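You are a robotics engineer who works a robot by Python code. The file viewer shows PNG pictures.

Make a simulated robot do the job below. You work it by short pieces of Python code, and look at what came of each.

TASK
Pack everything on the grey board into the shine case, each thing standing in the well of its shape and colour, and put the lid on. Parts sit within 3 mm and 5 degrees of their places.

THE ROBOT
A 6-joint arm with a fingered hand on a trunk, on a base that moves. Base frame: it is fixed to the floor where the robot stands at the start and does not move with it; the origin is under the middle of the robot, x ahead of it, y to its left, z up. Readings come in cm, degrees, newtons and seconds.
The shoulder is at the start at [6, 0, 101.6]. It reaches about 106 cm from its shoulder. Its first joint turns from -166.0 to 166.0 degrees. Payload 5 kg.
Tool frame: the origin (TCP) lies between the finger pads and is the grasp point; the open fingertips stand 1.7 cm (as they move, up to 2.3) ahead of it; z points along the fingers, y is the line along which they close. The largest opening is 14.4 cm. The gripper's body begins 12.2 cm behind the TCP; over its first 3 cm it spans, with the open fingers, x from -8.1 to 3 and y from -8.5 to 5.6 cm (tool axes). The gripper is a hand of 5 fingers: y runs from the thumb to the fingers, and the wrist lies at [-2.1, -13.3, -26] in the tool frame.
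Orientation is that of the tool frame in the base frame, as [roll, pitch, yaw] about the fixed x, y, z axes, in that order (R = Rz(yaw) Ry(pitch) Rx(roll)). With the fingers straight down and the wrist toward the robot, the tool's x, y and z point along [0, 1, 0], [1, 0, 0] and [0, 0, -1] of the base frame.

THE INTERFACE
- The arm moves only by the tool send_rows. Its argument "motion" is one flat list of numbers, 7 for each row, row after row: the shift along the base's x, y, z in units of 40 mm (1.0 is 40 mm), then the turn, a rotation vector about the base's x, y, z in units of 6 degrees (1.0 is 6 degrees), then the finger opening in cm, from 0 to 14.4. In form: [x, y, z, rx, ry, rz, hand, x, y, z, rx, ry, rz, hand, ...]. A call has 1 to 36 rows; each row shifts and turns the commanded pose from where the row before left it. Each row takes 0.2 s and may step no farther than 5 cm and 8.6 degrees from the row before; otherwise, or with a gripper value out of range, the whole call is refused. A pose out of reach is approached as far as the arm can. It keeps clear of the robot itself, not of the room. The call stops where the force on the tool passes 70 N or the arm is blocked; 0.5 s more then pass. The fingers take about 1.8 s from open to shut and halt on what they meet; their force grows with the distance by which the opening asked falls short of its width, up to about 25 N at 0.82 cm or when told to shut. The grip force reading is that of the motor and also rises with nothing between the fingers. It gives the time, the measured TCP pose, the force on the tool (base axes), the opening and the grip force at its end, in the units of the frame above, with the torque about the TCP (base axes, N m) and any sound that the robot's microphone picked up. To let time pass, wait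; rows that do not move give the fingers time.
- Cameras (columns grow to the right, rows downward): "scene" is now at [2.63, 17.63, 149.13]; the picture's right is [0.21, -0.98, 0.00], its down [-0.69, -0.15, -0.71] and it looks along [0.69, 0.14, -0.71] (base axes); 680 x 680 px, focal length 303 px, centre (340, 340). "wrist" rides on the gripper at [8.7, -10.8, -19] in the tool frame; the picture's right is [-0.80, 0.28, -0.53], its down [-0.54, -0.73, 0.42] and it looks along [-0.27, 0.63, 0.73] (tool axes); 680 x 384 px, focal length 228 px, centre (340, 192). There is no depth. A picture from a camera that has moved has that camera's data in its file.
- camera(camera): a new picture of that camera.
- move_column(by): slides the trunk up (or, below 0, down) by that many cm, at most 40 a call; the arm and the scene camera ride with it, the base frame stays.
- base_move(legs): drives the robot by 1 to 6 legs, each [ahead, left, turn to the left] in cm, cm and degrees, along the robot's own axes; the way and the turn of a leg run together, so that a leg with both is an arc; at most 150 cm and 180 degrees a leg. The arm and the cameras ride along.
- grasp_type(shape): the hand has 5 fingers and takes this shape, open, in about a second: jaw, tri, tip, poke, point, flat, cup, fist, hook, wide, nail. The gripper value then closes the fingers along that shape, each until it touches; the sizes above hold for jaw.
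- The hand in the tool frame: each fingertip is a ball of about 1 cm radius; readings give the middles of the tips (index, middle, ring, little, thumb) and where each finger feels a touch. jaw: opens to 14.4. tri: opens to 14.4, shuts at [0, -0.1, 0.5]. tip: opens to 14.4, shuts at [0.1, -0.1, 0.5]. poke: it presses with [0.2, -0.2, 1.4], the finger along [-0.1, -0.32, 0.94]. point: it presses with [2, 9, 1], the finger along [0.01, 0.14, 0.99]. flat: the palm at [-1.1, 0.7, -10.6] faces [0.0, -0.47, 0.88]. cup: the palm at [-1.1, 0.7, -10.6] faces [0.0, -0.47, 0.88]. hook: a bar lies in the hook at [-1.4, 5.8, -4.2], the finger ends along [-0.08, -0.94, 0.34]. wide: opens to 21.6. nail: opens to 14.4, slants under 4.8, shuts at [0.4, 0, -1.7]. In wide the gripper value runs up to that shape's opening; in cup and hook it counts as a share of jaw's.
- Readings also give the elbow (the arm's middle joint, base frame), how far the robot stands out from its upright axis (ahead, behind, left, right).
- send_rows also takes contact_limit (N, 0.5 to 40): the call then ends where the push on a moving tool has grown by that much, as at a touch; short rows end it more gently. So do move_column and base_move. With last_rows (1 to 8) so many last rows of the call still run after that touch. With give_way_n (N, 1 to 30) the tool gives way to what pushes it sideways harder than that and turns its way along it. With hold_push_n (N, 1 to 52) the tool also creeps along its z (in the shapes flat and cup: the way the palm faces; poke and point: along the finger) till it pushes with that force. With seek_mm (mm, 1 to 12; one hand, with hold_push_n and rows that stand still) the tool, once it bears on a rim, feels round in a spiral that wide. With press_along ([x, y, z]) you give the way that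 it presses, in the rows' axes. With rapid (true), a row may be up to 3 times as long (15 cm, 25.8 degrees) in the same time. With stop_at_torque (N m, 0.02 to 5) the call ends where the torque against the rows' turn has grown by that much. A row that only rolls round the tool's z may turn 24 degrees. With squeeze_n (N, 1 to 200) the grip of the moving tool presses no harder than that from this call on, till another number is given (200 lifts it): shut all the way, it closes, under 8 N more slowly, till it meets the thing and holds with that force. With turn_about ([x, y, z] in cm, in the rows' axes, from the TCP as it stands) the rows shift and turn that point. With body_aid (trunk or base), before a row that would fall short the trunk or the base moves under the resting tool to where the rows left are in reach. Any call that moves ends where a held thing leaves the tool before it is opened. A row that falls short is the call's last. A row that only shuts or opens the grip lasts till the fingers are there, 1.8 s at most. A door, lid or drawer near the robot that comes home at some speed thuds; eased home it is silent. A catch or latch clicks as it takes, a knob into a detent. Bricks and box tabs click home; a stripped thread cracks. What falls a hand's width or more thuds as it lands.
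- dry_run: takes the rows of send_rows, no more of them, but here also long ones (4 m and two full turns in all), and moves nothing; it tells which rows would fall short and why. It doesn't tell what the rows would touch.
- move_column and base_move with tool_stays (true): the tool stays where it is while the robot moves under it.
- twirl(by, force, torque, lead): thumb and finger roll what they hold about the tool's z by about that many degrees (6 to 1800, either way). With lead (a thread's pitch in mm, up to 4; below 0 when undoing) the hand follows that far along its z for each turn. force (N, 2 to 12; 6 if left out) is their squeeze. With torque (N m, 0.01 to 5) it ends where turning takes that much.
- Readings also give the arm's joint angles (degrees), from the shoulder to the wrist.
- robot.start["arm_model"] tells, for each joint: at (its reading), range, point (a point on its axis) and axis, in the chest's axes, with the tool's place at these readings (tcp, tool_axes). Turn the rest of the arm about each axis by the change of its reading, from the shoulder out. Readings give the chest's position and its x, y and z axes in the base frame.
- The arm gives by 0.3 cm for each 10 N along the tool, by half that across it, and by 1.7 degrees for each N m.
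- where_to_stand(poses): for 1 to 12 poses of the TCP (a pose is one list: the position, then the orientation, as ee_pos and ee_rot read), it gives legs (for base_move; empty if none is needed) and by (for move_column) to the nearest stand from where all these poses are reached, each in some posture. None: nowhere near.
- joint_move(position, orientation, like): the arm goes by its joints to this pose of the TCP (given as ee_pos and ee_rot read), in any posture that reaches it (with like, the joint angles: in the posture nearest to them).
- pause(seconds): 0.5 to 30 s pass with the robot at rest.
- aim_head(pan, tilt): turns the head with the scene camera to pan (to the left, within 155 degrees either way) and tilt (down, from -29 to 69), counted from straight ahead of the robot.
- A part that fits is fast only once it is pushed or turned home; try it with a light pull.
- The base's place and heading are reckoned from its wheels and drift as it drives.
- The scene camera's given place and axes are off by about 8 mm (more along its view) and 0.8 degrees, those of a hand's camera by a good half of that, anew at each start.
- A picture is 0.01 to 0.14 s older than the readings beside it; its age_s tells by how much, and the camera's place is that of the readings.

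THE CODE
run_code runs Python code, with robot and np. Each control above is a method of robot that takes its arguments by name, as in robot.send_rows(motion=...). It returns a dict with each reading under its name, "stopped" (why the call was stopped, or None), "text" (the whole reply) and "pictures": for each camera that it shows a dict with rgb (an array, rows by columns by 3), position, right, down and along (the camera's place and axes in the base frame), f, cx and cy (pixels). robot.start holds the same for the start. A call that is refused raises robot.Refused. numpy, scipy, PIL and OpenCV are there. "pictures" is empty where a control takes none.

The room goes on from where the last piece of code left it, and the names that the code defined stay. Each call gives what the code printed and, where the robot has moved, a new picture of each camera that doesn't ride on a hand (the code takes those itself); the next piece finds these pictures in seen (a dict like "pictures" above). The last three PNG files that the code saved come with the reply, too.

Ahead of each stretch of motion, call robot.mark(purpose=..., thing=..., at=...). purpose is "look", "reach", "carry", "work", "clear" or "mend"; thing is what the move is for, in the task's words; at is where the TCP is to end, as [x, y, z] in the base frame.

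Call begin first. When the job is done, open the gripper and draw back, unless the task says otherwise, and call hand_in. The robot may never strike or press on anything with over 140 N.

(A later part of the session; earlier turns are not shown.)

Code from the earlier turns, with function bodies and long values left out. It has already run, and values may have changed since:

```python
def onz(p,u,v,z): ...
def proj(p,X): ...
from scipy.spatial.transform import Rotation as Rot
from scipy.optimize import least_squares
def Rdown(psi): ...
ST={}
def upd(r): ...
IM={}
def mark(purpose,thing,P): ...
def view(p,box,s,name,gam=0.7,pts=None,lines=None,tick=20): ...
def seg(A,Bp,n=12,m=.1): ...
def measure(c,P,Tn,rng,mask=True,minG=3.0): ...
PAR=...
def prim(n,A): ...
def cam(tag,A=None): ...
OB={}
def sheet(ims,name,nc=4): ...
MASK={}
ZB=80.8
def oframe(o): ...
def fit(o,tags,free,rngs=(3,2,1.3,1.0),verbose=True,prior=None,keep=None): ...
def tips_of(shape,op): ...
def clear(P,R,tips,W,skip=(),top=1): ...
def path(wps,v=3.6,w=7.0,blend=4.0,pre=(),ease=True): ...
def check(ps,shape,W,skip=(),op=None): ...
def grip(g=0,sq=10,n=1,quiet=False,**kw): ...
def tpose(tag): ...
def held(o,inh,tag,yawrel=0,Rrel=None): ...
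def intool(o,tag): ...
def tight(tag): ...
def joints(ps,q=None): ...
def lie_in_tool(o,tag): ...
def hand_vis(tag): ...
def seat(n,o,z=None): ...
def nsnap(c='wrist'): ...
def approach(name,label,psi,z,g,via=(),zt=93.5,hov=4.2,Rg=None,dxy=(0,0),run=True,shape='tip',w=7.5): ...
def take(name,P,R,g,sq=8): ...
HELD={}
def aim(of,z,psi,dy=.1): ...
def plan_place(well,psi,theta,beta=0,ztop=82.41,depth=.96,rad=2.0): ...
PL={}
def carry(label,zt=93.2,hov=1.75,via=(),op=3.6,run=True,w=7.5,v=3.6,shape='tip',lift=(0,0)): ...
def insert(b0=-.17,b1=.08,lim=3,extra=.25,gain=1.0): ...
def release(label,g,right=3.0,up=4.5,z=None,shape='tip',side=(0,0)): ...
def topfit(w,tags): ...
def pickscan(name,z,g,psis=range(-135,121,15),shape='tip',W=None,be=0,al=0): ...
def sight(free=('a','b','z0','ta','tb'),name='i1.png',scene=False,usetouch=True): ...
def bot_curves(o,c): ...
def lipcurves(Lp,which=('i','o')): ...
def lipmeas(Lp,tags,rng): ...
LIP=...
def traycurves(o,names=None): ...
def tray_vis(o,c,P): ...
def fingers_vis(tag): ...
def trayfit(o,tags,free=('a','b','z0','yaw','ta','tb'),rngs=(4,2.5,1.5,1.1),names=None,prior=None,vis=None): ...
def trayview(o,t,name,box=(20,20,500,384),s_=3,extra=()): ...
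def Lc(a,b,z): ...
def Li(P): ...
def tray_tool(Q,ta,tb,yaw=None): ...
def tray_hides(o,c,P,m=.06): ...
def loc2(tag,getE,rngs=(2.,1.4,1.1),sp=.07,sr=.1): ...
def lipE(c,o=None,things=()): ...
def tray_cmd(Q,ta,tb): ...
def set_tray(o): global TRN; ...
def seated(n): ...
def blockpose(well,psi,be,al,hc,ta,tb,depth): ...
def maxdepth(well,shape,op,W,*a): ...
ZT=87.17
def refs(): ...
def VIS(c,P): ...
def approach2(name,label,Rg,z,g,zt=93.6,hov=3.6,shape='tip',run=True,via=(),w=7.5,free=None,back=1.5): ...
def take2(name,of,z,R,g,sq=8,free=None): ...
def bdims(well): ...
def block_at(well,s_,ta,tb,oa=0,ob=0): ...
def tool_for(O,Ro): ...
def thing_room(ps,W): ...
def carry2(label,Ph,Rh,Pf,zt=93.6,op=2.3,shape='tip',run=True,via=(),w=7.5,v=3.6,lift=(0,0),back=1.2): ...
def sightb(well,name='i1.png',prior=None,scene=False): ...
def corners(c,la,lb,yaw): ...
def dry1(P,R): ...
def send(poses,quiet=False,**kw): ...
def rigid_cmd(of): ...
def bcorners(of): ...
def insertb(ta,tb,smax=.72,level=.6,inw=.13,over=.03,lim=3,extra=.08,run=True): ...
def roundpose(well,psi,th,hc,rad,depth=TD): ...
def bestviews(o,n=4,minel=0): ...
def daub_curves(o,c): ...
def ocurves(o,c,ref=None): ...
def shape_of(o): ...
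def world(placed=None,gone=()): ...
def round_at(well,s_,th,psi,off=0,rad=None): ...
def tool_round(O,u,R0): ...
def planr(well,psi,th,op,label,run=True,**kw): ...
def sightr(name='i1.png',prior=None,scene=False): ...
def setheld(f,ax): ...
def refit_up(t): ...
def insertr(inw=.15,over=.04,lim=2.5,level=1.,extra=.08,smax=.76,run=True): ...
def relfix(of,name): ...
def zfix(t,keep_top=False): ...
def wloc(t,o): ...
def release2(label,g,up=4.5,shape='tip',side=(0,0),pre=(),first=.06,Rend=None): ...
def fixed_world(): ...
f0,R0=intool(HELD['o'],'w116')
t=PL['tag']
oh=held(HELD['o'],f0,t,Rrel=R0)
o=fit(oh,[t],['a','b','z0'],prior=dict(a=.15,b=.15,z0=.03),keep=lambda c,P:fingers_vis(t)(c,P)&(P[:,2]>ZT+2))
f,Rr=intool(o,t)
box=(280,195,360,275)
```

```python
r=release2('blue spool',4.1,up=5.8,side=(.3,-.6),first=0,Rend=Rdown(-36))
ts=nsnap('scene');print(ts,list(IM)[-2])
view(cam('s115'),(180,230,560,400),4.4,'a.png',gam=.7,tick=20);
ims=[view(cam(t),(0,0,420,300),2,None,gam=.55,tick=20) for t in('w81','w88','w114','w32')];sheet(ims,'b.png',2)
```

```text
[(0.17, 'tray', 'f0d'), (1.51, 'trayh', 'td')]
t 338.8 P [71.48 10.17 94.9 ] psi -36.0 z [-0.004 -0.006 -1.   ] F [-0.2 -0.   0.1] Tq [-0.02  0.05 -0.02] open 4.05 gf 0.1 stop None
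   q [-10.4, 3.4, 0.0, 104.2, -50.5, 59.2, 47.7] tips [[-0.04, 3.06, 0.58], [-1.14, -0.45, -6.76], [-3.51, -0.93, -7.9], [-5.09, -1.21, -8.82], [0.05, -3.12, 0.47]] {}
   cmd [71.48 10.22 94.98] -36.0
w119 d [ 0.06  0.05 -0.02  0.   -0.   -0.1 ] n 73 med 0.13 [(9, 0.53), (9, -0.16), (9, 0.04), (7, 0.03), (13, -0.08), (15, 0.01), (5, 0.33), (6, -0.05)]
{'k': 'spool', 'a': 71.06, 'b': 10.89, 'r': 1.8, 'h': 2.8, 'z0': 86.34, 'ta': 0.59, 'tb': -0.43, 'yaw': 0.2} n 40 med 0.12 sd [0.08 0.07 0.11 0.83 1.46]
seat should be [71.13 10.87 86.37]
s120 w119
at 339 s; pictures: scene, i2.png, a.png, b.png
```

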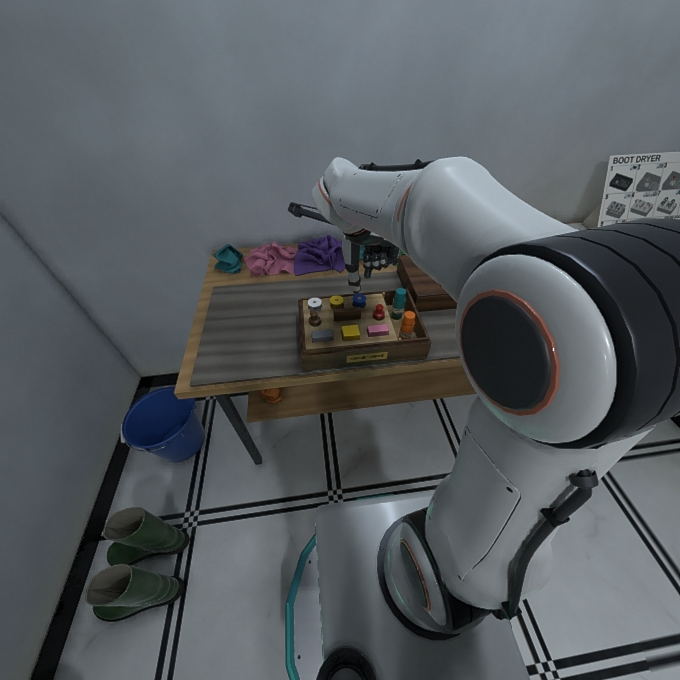

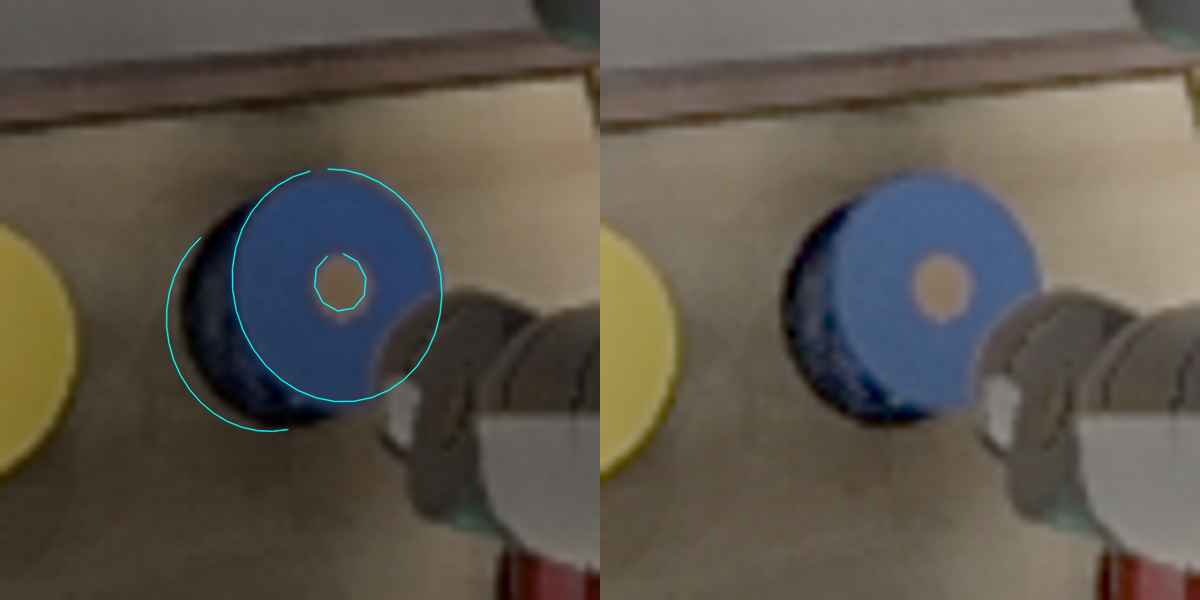

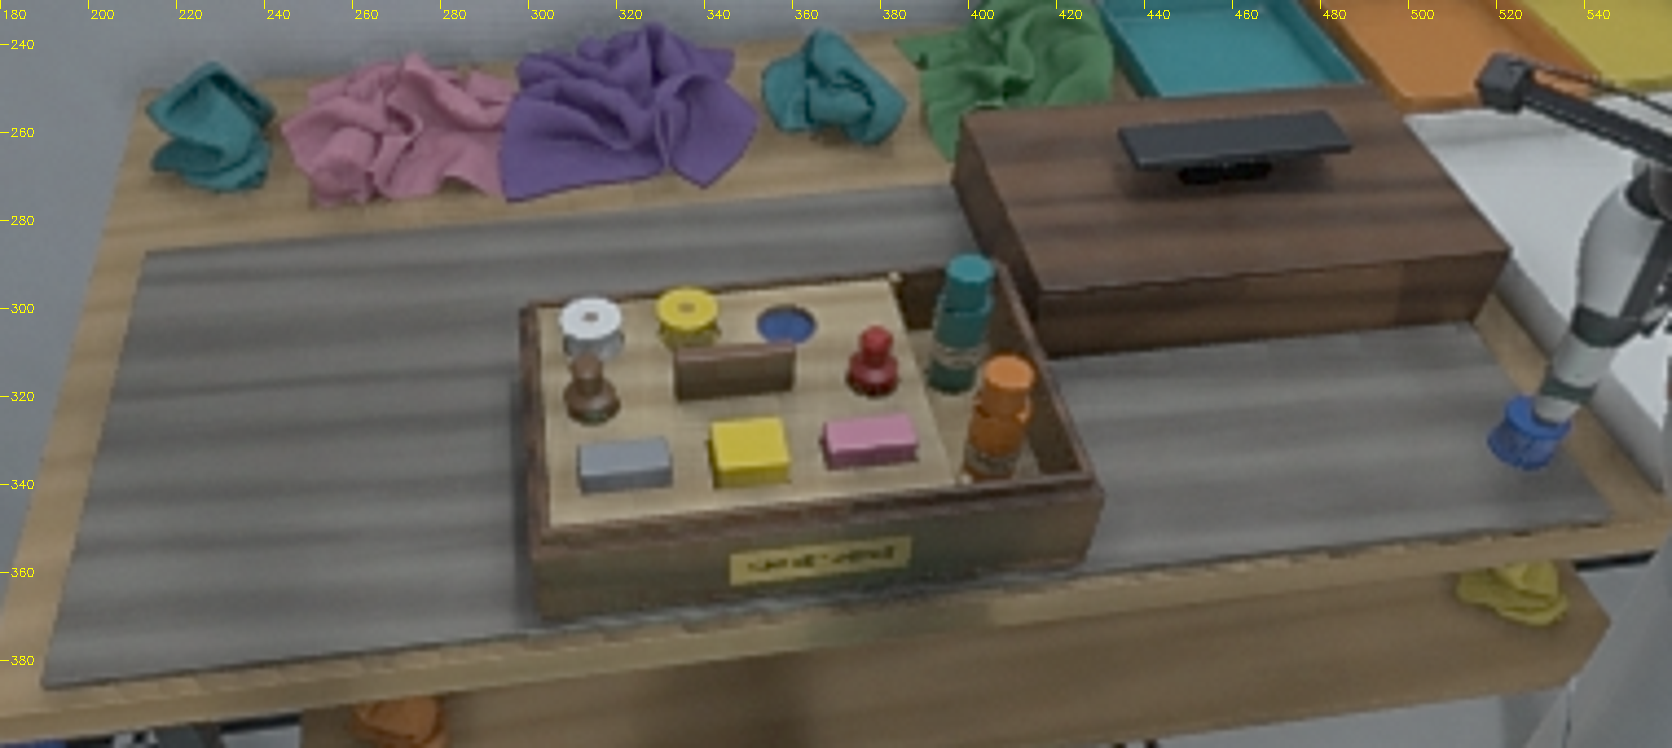

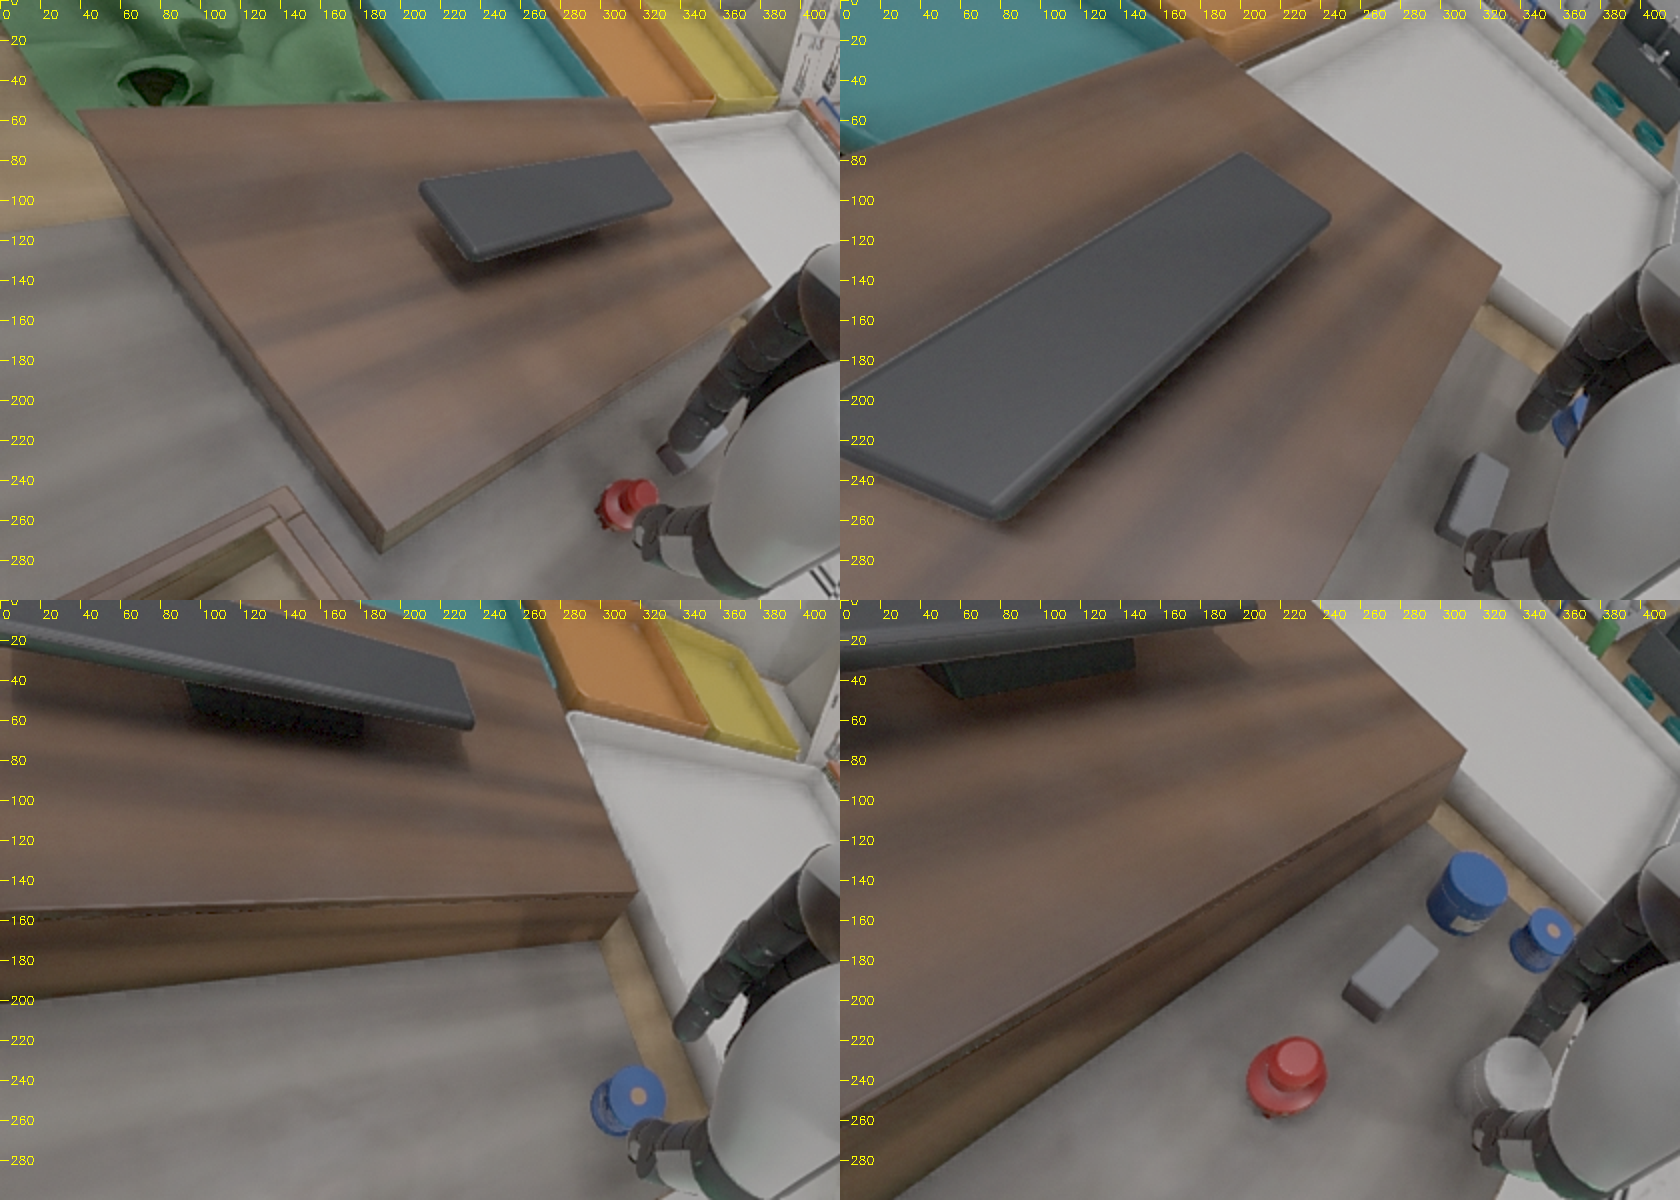

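```python
def tri2(obs):
    A=np.zeros((3,3));b=np.zeros(3)
    for t,u,v in obs:
        c=cam(t);d=c['along']+c['right']*(u-c['cx'])/c['f']+c['down']*(v-c['cy'])/c['f'];d/=np.linalg.norm(d);M=np.eye(3)-np.outer(d,d);A+=M;b+=M@c['position']
    return np.linalg.solve(A,b)
print('plate FR',tri2([('w81',336,101),('w88',246,108),('w114',237,61)]).round(2))
print('plate BR',tri2([('w81',319,75),('w88',202,76),('w114',227,31)]).round(2))
print('plate FL',tri2([('w81',236,131),('w88',81,260)]).round(2))
print('lid FR top',tri2([('w81',386,143),('w88',331,133),('w114',319,145),('w32',313,75)]).round(2))
print('lid BR top',tri2([('w81',314,48.5),('w88',179,19),('w114',269,28)]).round(2))
print('post FL foot',tri2([('w114',96,56),('w32',61,49.5)]).round(2),'post FR foot',tri2([('w114',181,69),('w32',148,35)]).round(2),onz(cam('w32'),42,34,87).round(2))
print('lid FL',onz(cam('w81'),193,266,87).round(2),'BL',onz(cam('w81'),39,55.5,87).round(2))
```

```text
(obs)
plate FR [ 80.42 -28.53  90.21]
plate BR [ 84.44 -28.53  90.41]
plate FL [ 80.43 -14.02  89.67]
lid FR top [ 72.51 -36.79  87.05]
lid BR top [ 92.26 -36.39  87.34]
post FL foot [ 81.38 -18.29  87.47] post FR foot [ 81.73 -24.12  87.13] [ 83.27 -18.55  87.  ]
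lid FL [72.32 -5.78 87.  ] BL [92.45 -5.74 87.  ]
at 339 s; pictures: none, as the robot has not moved
```

```python
LD=dict(a=82.45,b=-21.3,z0=ZB,yaw=.4,ta=0.,tb=0.,la=20.2,lb=31.3,h=6.2,pa=4.0,pb=14.4,pz=9.4,pt=.7,pr=.25,ha=0.,hb=0.)
def lidcurves(o,c,ref=None):
    """edges of the lid that this camera sees; origin: middle of its lower rim"""
    ref=ref or o;O,R=oframe(o);Or,Rr=oframe(ref);cp=(c['position']-Or)@Rr;ha,hb,h=o['la']/2,o['lb']/2,o['h'];L={}
    for n,A,Bb,face in(('F',[-ha,-hb],[-ha,hb],cp[0]<-ref['la']/2-1.),('B',[ha,-hb],[ha,hb],cp[0]>ref['la']/2+1),('L',[-ha,hb],[ha,hb],cp[1]>ref['lb']/2+1),('R',[-ha,-hb],[ha,-hb],cp[1]<-ref['lb']/2-1)):
        k=40 if n in'FB' else 28;L['t'+n]=seg(A+[h],Bb+[h],k,.03)
        if face: L['b'+n]=seg(A+[0],Bb+[0],k,.03)
    fa,fb=(0 if abs(cp[0])<ref['la']/2 else np.sign(cp[0])),(0 if abs(cp[1])<ref['lb']/2 else np.sign(cp[1]))
    for sa in(1,-1):
        for sb in(1,-1):
            if (sa==fa)!=(sb==fb): L['v%d%d'%(sa,sb)]=seg([sa*ha,sb*hb,0],[sa*ha,sb*hb,h],8,.1)
    # the plate's outline: its edges are rounded
    r_=o['pr'];pa,pb=o['pa']/2,o['pb']/2
    for n,ax,s_ in(('F',0,-1),('B',0,1),('L',1,1),('R',1,-1)):
        hw=(pa,pb)[ax];near=s_*cp[ax]>(ref['pa'],ref['pb'])[ax]/2;zc=o['pz']-o['pt']+r_ if near else o['pz']-r_;off=(o['ha'],o['hb'])
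        v=np.array([cp[ax]-s_*(hw-r_),cp[2]-zc]);v/=np.linalg.norm(v);nrm=np.array([v[1],-v[0]]);nrm*=np.sign(nrm[0]*s_)
        w=off[ax]+s_*(hw-r_)+r_*nrm[0];z=zc+r_*nrm[1];e=(pb,pa)[ax]-.4
        L['p'+n]=seg([w,off[1]-e,z],[w,off[1]+e,z],24,.02) if ax==0 else seg([off[0]-e,w,z],[off[0]+e,w,z],8,.02)
    return {k:(P@R.T+O,Tn@R.T) for k,(P,Tn) in L.items()}
def plate_hides(o,c,P):
    O,R=oframe(o);D=c['position']-P;D/=np.linalg.norm(D,axis=1)[:,None];Q=(P[:,None]+np.arange(1.2,25,.15)[None,:,None]*D[:,None]-O)@R
    return ((np.abs(Q[...,0])<o['pa']/2+.2)&(np.abs(Q[...,1])<o['pb']/2+.2)&(Q[...,2]<o['pz']+.2)&(Q[...,2]>o['pz']-o['pt']-.2)).any(1)
def lidedges(o,tags,rng,vis=True,skip=()):
    E=[]
    for t in tags:
        c=cam(t);kp=fingers_vis(t)
        for n,(P,Tn) in lidcurves(o,c).items():
            if n in skip: continue
            ok,q,nr,G=measure(c,P,Tn,rng if c['cam']=='wrist' else min(rng,1.5),MASK.get(t,True),minG=2.5);ok&=kp(c,P)
            if n[0]!='p': ok&=~plate_hides(o,c,P)
            if vis:
                lid=OB.pop('lid',None);ok&=VIS(c,P+[0,0,.15])
                if lid: OB['lid']=lid
            if ok.sum()>3: E.append((t,n,ok,q[ok],nr[ok],np.clip(G[ok]/12,.25,1)))
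    return E
def lidfit(o,tags,free,rngs=(5,3,2,1.4,1.1),prior=None,cams=False,vis=True,skip=()):
    o=dict(o);xi=np.array([o[k] for k in free]);sg=np.array([(prior or {}).get(k,2. if k in('yaw','ta','tb') else .5) for k in free]);nf=len(free)
    for t in tags: PAR.setdefault('d_'+t,np.zeros(6))
    d0={t:PAR['d_'+t].copy() for t in tags}
    for rng in rngs:
        E=lidedges(o,tags,rng,vis,skip)
        def f(x):
            o2=dict(o,**dict(zip(free,x)));A=dict(PAR);r=[]
            if cams:
                for i,t in enumerate(tags): A['d_'+t]=x[nf+6*i:nf+6*i+6];r.append((A['d_'+t]-d0[t])/np.array([.08]*3+[.08]*3)*3)
            C={t:cam(t,A) for t in tags};Cv={t:lidcurves(o2,C[t],o) for t in tags}
            return np.concatenate([((proj(C[t],Cv[t][n][0][ok])-q)*nr).sum(1)*G/.35 for t,n,ok,q,nr,G in E if n in Cv[t]]+[(x[:nf]-xi)/sg]+r)
        x0=np.r_[[o[k] for k in free],np.concatenate([PAR['d_'+t] for t in tags]) if cams else []]
        s=least_squares(f,x0,loss='soft_l1',max_nfev=10);o.update(zip(free,map(float,s.x[:nf])))
        if cams:
            for i,t in enumerate(tags): PAR['d_'+t]=s.x[nf+6*i:nf+6*i+6].copy()
    print({k:round(float(v),2) for k,v in o.items()},'n',len(s.fun),'med %.2f'%(np.median(np.abs(s.fun))*.35),'sd',np.sqrt(np.diag(np.linalg.inv(s.jac.T@s.jac)))[:nf].round(2));return o
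def lidview(o,t,box=(0,0,450,384),s_=1.85,extra=(),name=None,gam=.55):
    c=cam(t);return view(c,box,s_,name,gam=gam,tick=0,lines=[proj(c,P[(P-c['position'])@c['along']>2]) for P,Tn in lidcurves(o,c).values()]+list(extra))
ltags=['w81','w82','w88','w89','w114','w116','w108','w109','w32','w31','s115']
for t in ltags:
    if t[0]=='w': MASK[t]=tight(t)
MASK['s115']=True
LD=lidfit(LD,ltags,['a','b','yaw','la','lb','h','pa','pb','pz','pt'],rngs=(5,3))
LD=lidfit(LD,ltags,['a','b','yaw','la','lb','h','pa','pb','pz','pt','ha','hb'],rngs=(2,1.4,1.1),cams=True,prior=dict(ha=.1,hb=.1))
sheet([lidview(LD,t) for t in('w81','w88','w114','w108')],'a.png',2)
```

```text
{'a': 82.53, 'b': -21.28, 'z0': 80.8, 'yaw': 0.15, 'ta': 0.0, 'tb': 0.0, 'la': 20.24, 'lb': 31.22, 'h': 6.19, 'pa': 4.33, 'pb': 14.81, 'pz': 9.52, 'pt': 0.82, 'pr': 0.25, 'ha': 0.0, 'hb': 0.0} n 1846 med 0.29 sd [0.   0.   0.02 0.01 0.01 0.01 0.01 0.01 0.01 0.01]
{'a': 82.57, 'b': -21.31, 'z0': 80.8, 'yaw': 0.15, 'ta': 0.0, 'tb': 0.0, 'la': 20.33, 'lb': 31.24, 'h': 6.13, 'pa': 4.32, 'pb': 14.81, 'pz': 9.54, 'pt': 0.85, 'pr': 0.25, 'ha': -0.07, 'hb': 0.04} n 1875 med 0.13 sd [0.02 0.01 0.02 0.02 0.02 0.01 0.01 0.02 0.02 0.01 0.01 0.01]
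at 339 s; pictures: a.png
```

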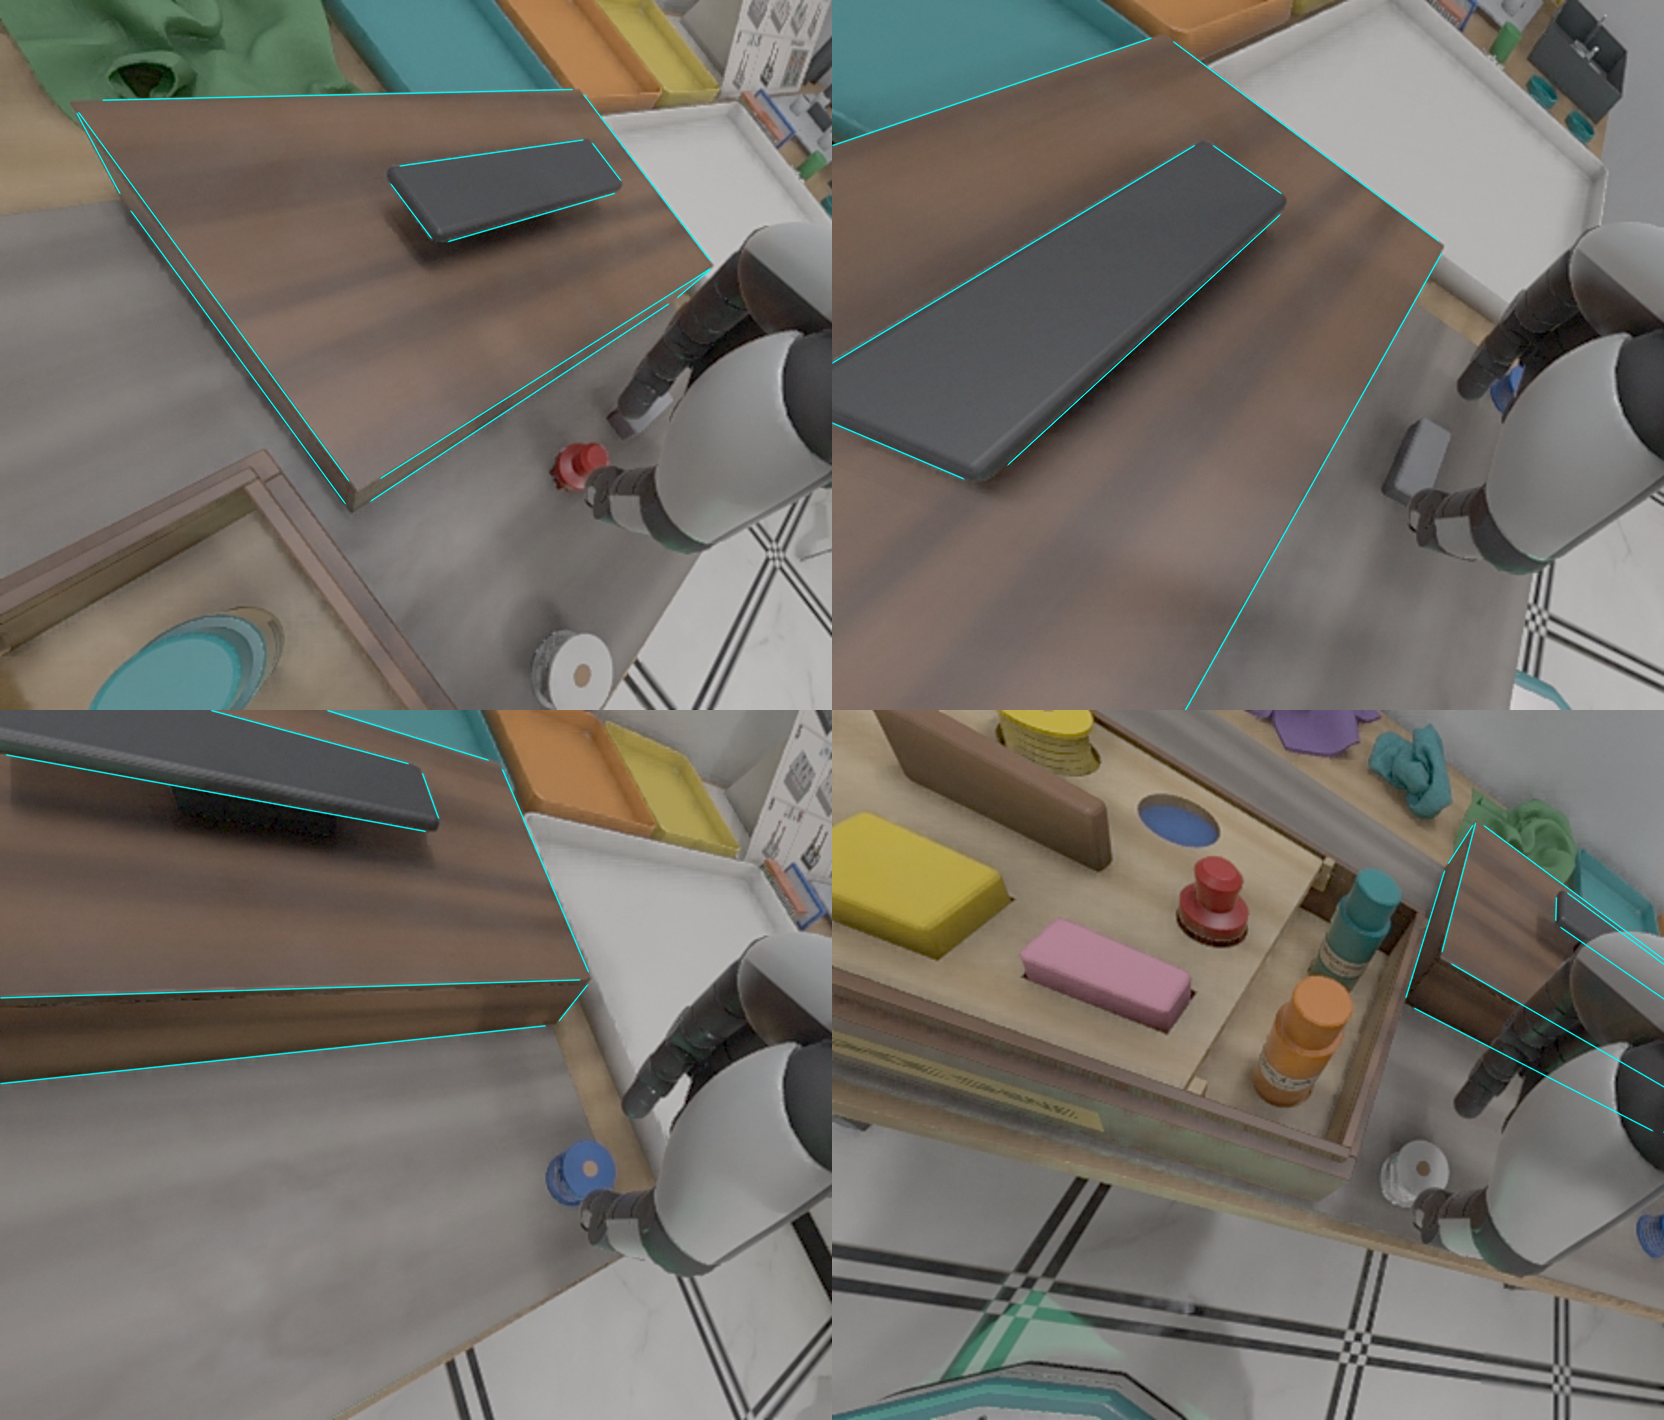

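```python
OB['lid'].update(a=LD['a'],b=LD['b'],la=LD['la'],lb=LD['lb'],h=LD['h'],yaw=LD['yaw'],z0=ZB)
_w2=world
def world(placed=None,gone=()):
    W=_w2(placed,gone)
    if 'lid' in OB: W['lidgrip']=('box',LD['a']+LD['ha'],LD['b'],4.32,14.8,LD['yaw'],89.5,90.34)
    return W
Pg=np.array([LD['a']-.03,LD['b'],90.25]);Rg=Rdown(LD['yaw']);mark('reach','lid',Pg)
r=upd(robot.grasp_type(shape='tri'));ST['g']=14.4;C=ST['C'].copy();d=(Pg-C)[:2];d/=np.linalg.norm(d)
ps=path([(np.r_[C[:2]+3*d,95.4],Rdown(-32),6.),(np.r_[Pg[:2]-2*d,95.4],Rg,6.),(Pg+[0,0,3.3],Rg,6.)],blend=3,w=7.5);ps=[(p,R,6.) for p,R,_ in ps]
print(len(ps),check(ps,'tri',world()),check(ps,'tri',world(),op=11)[:2],joints(ps)[-1],clear(Pg,Rg,tips_of('tri',6),world(),top=2))
r=send(ps);t=nsnap();ts=nsnap('scene');MASK[t]=tight(t);PAR['d_'+t]=np.zeros(6)
l2=lidfit(LD,[t],['a','b','z0','yaw'],rngs=(4,2.5,1.5,1.1),vis=False);print(t,'tool-cmd',(tpose(t)[0]-ST['C']).round(2));lidview(l2,t,(0,0,560,384),2.6,name='a.png');
```

```text
11 [(2.06, 'lidgrip', 'f1d'), (2.61, 'wteal', 'td'), (2.97, 'trayh', 'td'), (4.04, 'tredk', 'td')] [(2.61, 'wteal', 'td'), (2.95, 'trayh', 'td')] [ 30.  32.  67.   7.  58. -55.   0.] [(0.97, 'lidgrip', 'f0d'), (1.47, 'lid', 'f1d')]
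t 343.2 P [ 82.51 -21.27  93.53] psi -0.0 z [-0.003  0.    -1.   ] F [-0.6 -0.5 -0.1] Tq [ 0.01 -0.04 -0.02] open 6.0 gf 0.0 stop None
   q [29.7, 32.4, 0.0, 66.7, 7.3, 58.3, -55.1] tips [[1.18, 3.98, 0.64], [-1.18, 3.99, 0.58], [-3.47, -0.98, -7.76], [-5.15, -1.28, -8.69], [-0.09, -4.24, 0.43]] {}
   cmd [ 82.53 -21.3   93.54] 0.1
{'a': 82.52, 'b': -21.24, 'z0': 80.83, 'yaw': 0.01, 'ta': 0.0, 'tb': 0.0, 'la': 20.33, 'lb': 31.24, 'h': 6.13, 'pa': 4.32, 'pb': 14.81, 'pz': 9.54, 'pt': 0.85, 'pr': 0.25, 'ha': -0.07, 'hb': 0.04} n 141 med 0.21 sd [0.01 0.01 0.01 0.03]
w121 tool-cmd [-0.02  0.11 -0.02]
at 343 s; pictures: scene, a.png
```

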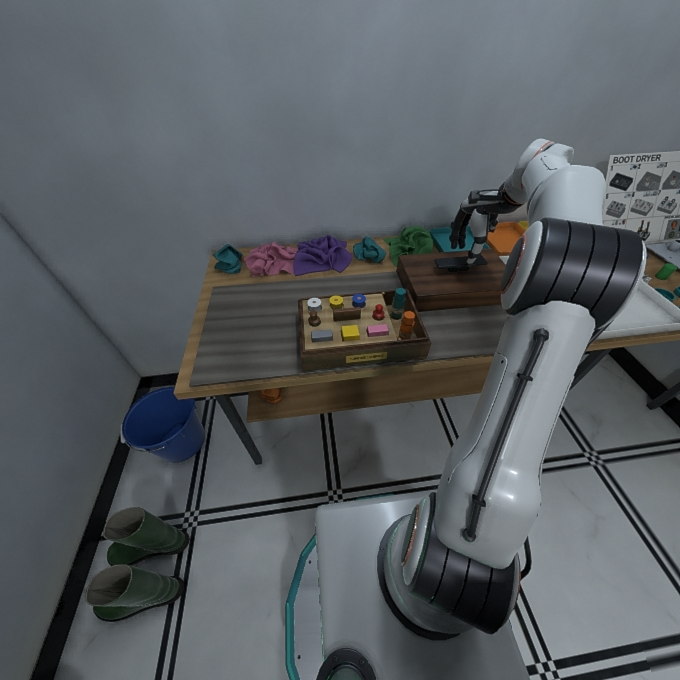

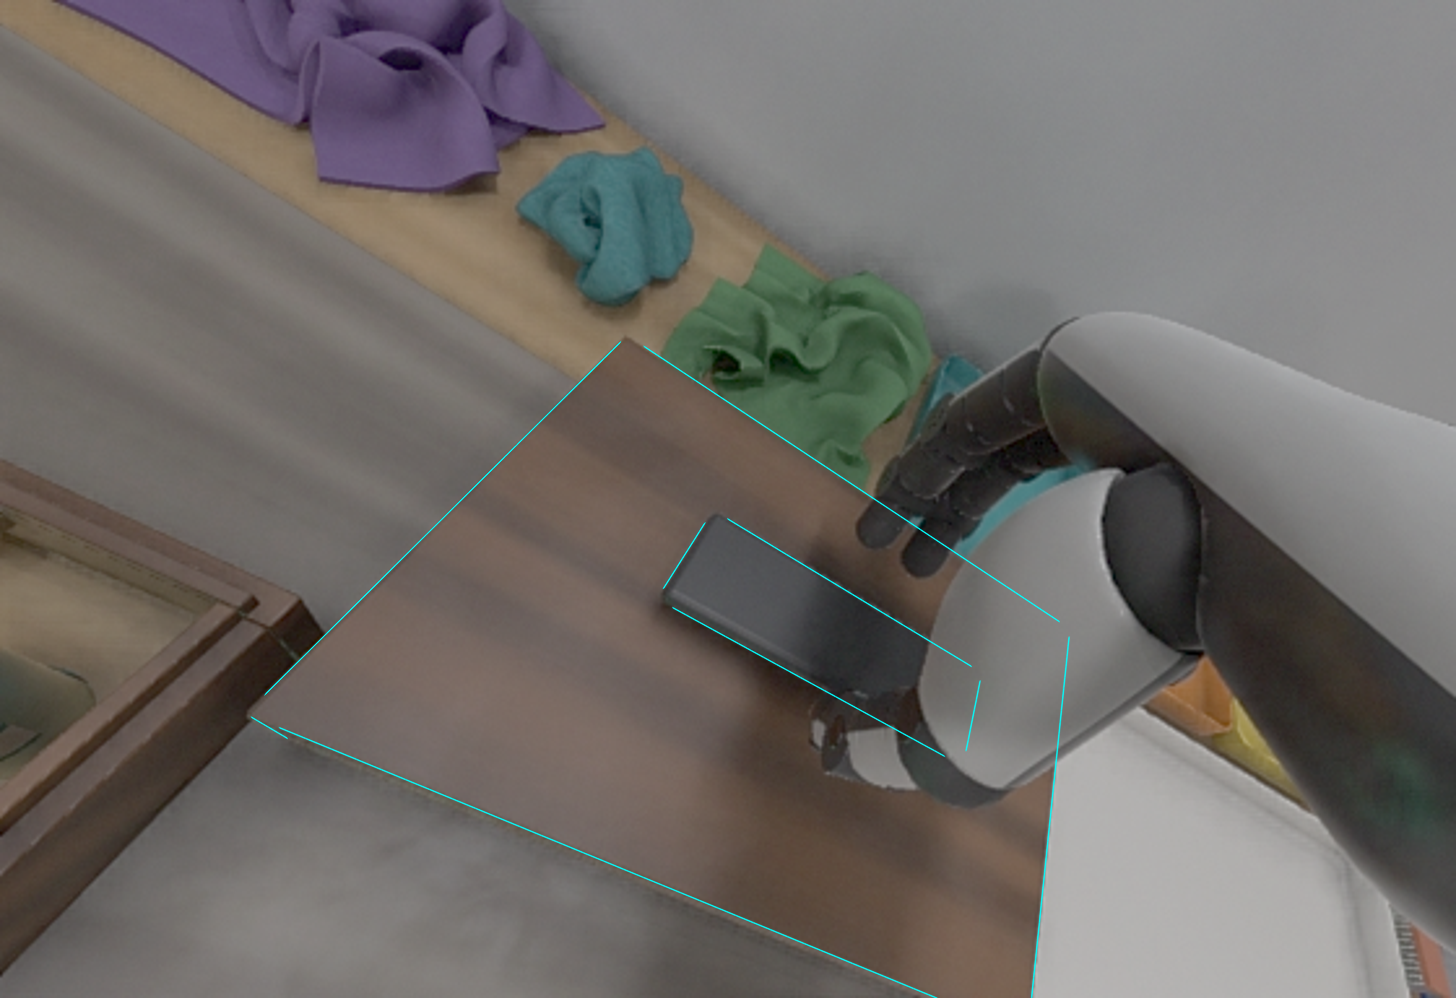

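```python
view(cam(ts),(285,275,440,380),9,'b.png',gam=.7,tick=0)
Pg=np.array([82.55,-21.33,90.3]);mark('reach','lid',Pg)
r=send(path([(Pg,Rdown(.1),5.6)],v=1.6),quiet=True);r=grip(0,22)
t=nsnap();MASK[t]=tight(t);PAR['d_'+t]=np.zeros(6)
l2=lidfit(l2,[t],['a','b','z0','yaw','ta','tb'],rngs=(4,2.5,1.5,1.1),vis=False,skip=('bF','v-11','v-1-1'));fl,Rl=intool(l2,t);print(t,'in hand',fl.round(2),Rot.from_matrix(Rdown(0)@Rl).as_rotvec(degrees=True).round(2));lidview(l2,t,(0,0,560,384),2.6,name='a.png');
```

```text
t 346.0 P [ 82.6  -21.2   90.29] psi -0.0 z [ 0.     0.002 -1.   ] F [ 0.9  1.  -0.9] Tq [ 0.05 -0.06  0.04] open 3.82 gf 21.9 stop None
   q [29.6, 33.0, 0.0, 70.4, 10.3, 53.6, -56.1] tips [[1.2, 2.89, 0.59], [-1.27, 2.86, 0.51], [-3.58, -0.97, -8.6], [-5.12, -1.13, -9.48], [0.01, -3.1, 0.39]] {'touch': [[1.26, 2.17, 0.63], [-1.22, 2.19, 0.53], None, None, [0.03, -2.25, 0.38]]}
   cmd [ 82.59 -21.26  90.3 ] 0.1
{'a': 82.57, 'b': -21.16, 'z0': 80.96, 'yaw': 0.11, 'ta': 0.05, 'tb': 0.17, 'la': 20.33, 'lb': 31.24, 'h': 6.13, 'pa': 4.32, 'pb': 14.81, 'pz': 9.54, 'pt': 0.85, 'pr': 0.25, 'ha': -0.07, 'hb': 0.04} n 129 med 0.19 sd [0.01 0.01 0.01 0.04 0.07 0.1 ]
w123 in hand [-0.13 -0.06  9.46] [-0.05  0.22  0.06]
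at 346 s; pictures: scene, b.png, a.png
```

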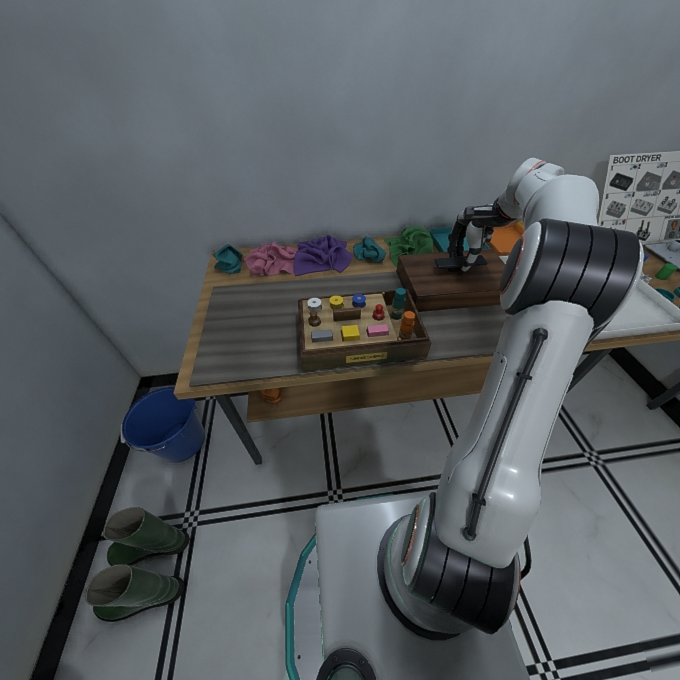

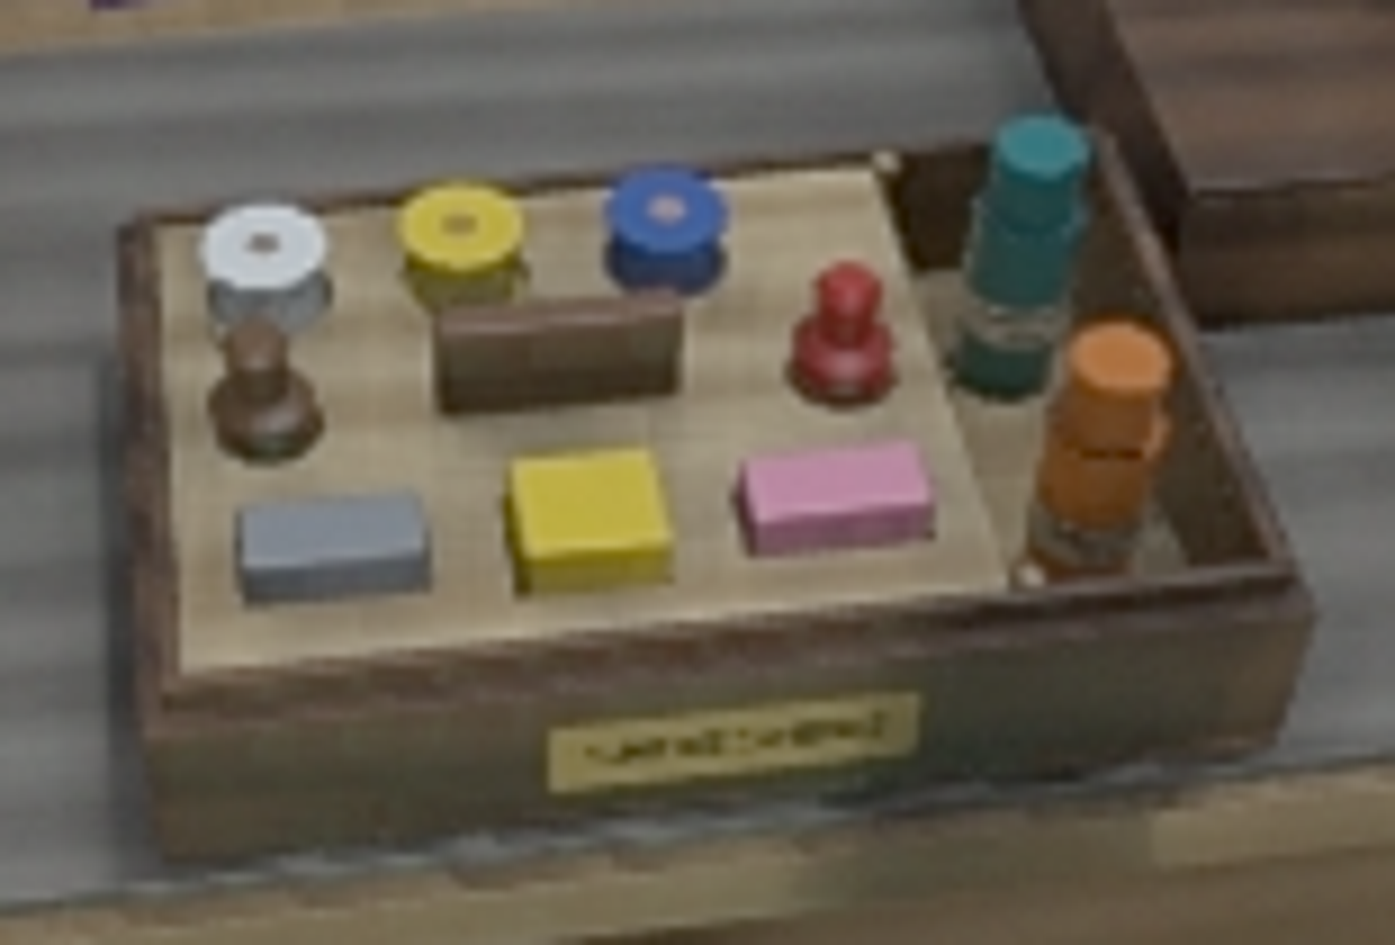

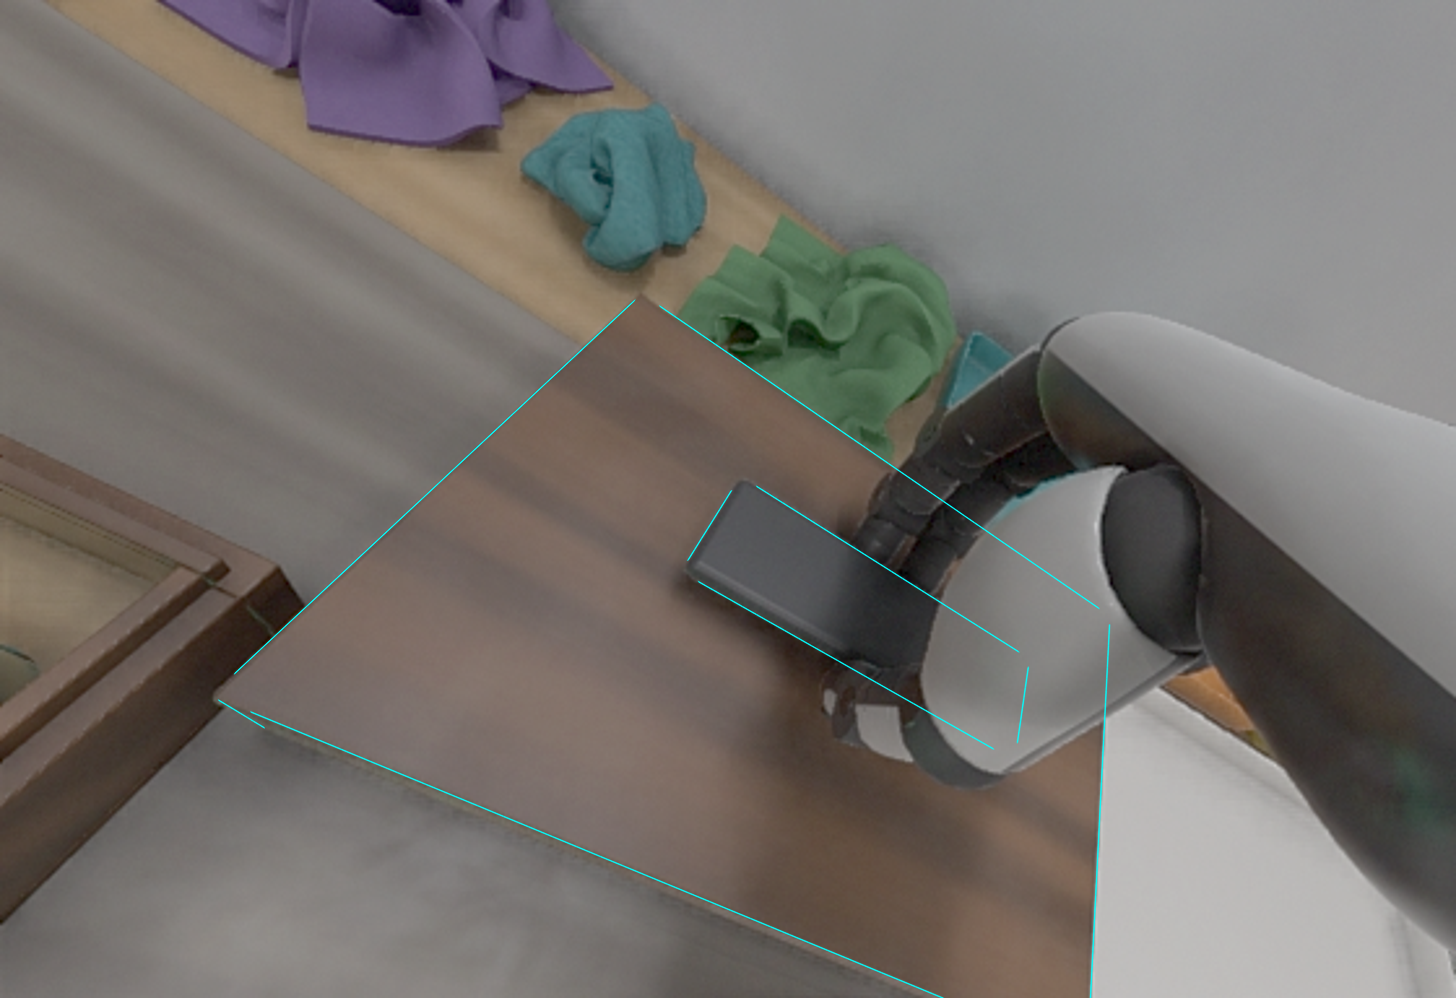

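```python
OB.pop('lid');HL=dict(f=fl,R=Rl)
def lid_at(ta,tb,zlow,oa=0,ob=0):
    """lid's frame with its lowest rim corner at zlow, the rim's middle offset from the case's by oa, ob"""
    _,R=oframe(dict(a=0,b=0,z0=0,ta=ta,tb=tb,yaw=LIP['yaw']));low=min((R@[sa*9.85,sb*15.4,0])[2] for sa in(1,-1) for sb in(1,-1));return Lc(oa,ob,zlow-low),R
def lid_tool(O,Ro): R=Ro@HL['R'].T;return O-R@HL['f'],R
Pf,Rf=lid_tool(*lid_at(0,0,86.6));mark('carry','lid',Pf);C=ST['C'].copy()
ps=[(C+[0,0,dz],ST['CR'],0) for dz in(.3,1.1,2.6,4.7,7,9.2,11,12.1,12.5)]
r=send(ps);t=nsnap();ts=nsnap('scene');MASK[t]=tight(t);PAR['d_'+t]=np.zeros(6)
SK=('bF','v-11','v-1-1')
l3=lidfit(held(LD,fl,t,Rrel=Rl),[t],['a','b','z0','yaw','ta','tb'],rngs=(5,3,1.5,1.1),vis=False,skip=SK);f2,R2=intool(l3,t);print(t,'in hand',f2.round(2),Rot.from_matrix(Rdown(0)@R2).as_rotvec(degrees=True).round(2));lidview(l3,t,(0,0,560,384),2.6,name='a.png');
```

```text
t 348.3 P [ 82.72 -21.31 102.75] psi -0.0 z [ 0.     0.002 -1.   ] F [-0.3  0.6 -6.3] Tq [-0.01 -0.01 -0.02] open 3.73 gf 22.1 stop None
   q [29.7, 33.6, 0.0, 52.2, -0.9, 73.5, -54.1] tips [[1.24, 2.81, 0.54], [-1.22, 2.76, 0.58], [-3.49, -0.65, -9.25], [-5.17, -0.85, -9.99], [0.1, -3.14, 0.33]] {'touch': [[1.24, 2.06, 0.52], [-1.2, 2.13, 0.57], None, None, [0.12, -2.3, 0.44]]}
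   cmd [ 82.59 -21.26 102.8 ] 0.1
{'a': 82.48, 'b': -21.18, 'z0': 93.21, 'yaw': 0.1, 'ta': 0.82, 'tb': 0.45, 'la': 20.33, 'lb': 31.24, 'h': 6.13, 'pa': 4.32, 'pb': 14.81, 'pz': 9.54, 'pt': 0.85, 'pr': 0.25, 'ha': -0.07, 'hb': 0.04} n 127 med 0.09 sd [0.01 0.01 0.01 0.03 0.06 0.09]
w124 in hand [ 0.04 -0.18  9.49] [0.82 0.36 0.21]
at 348 s; pictures: scene, a.png
```

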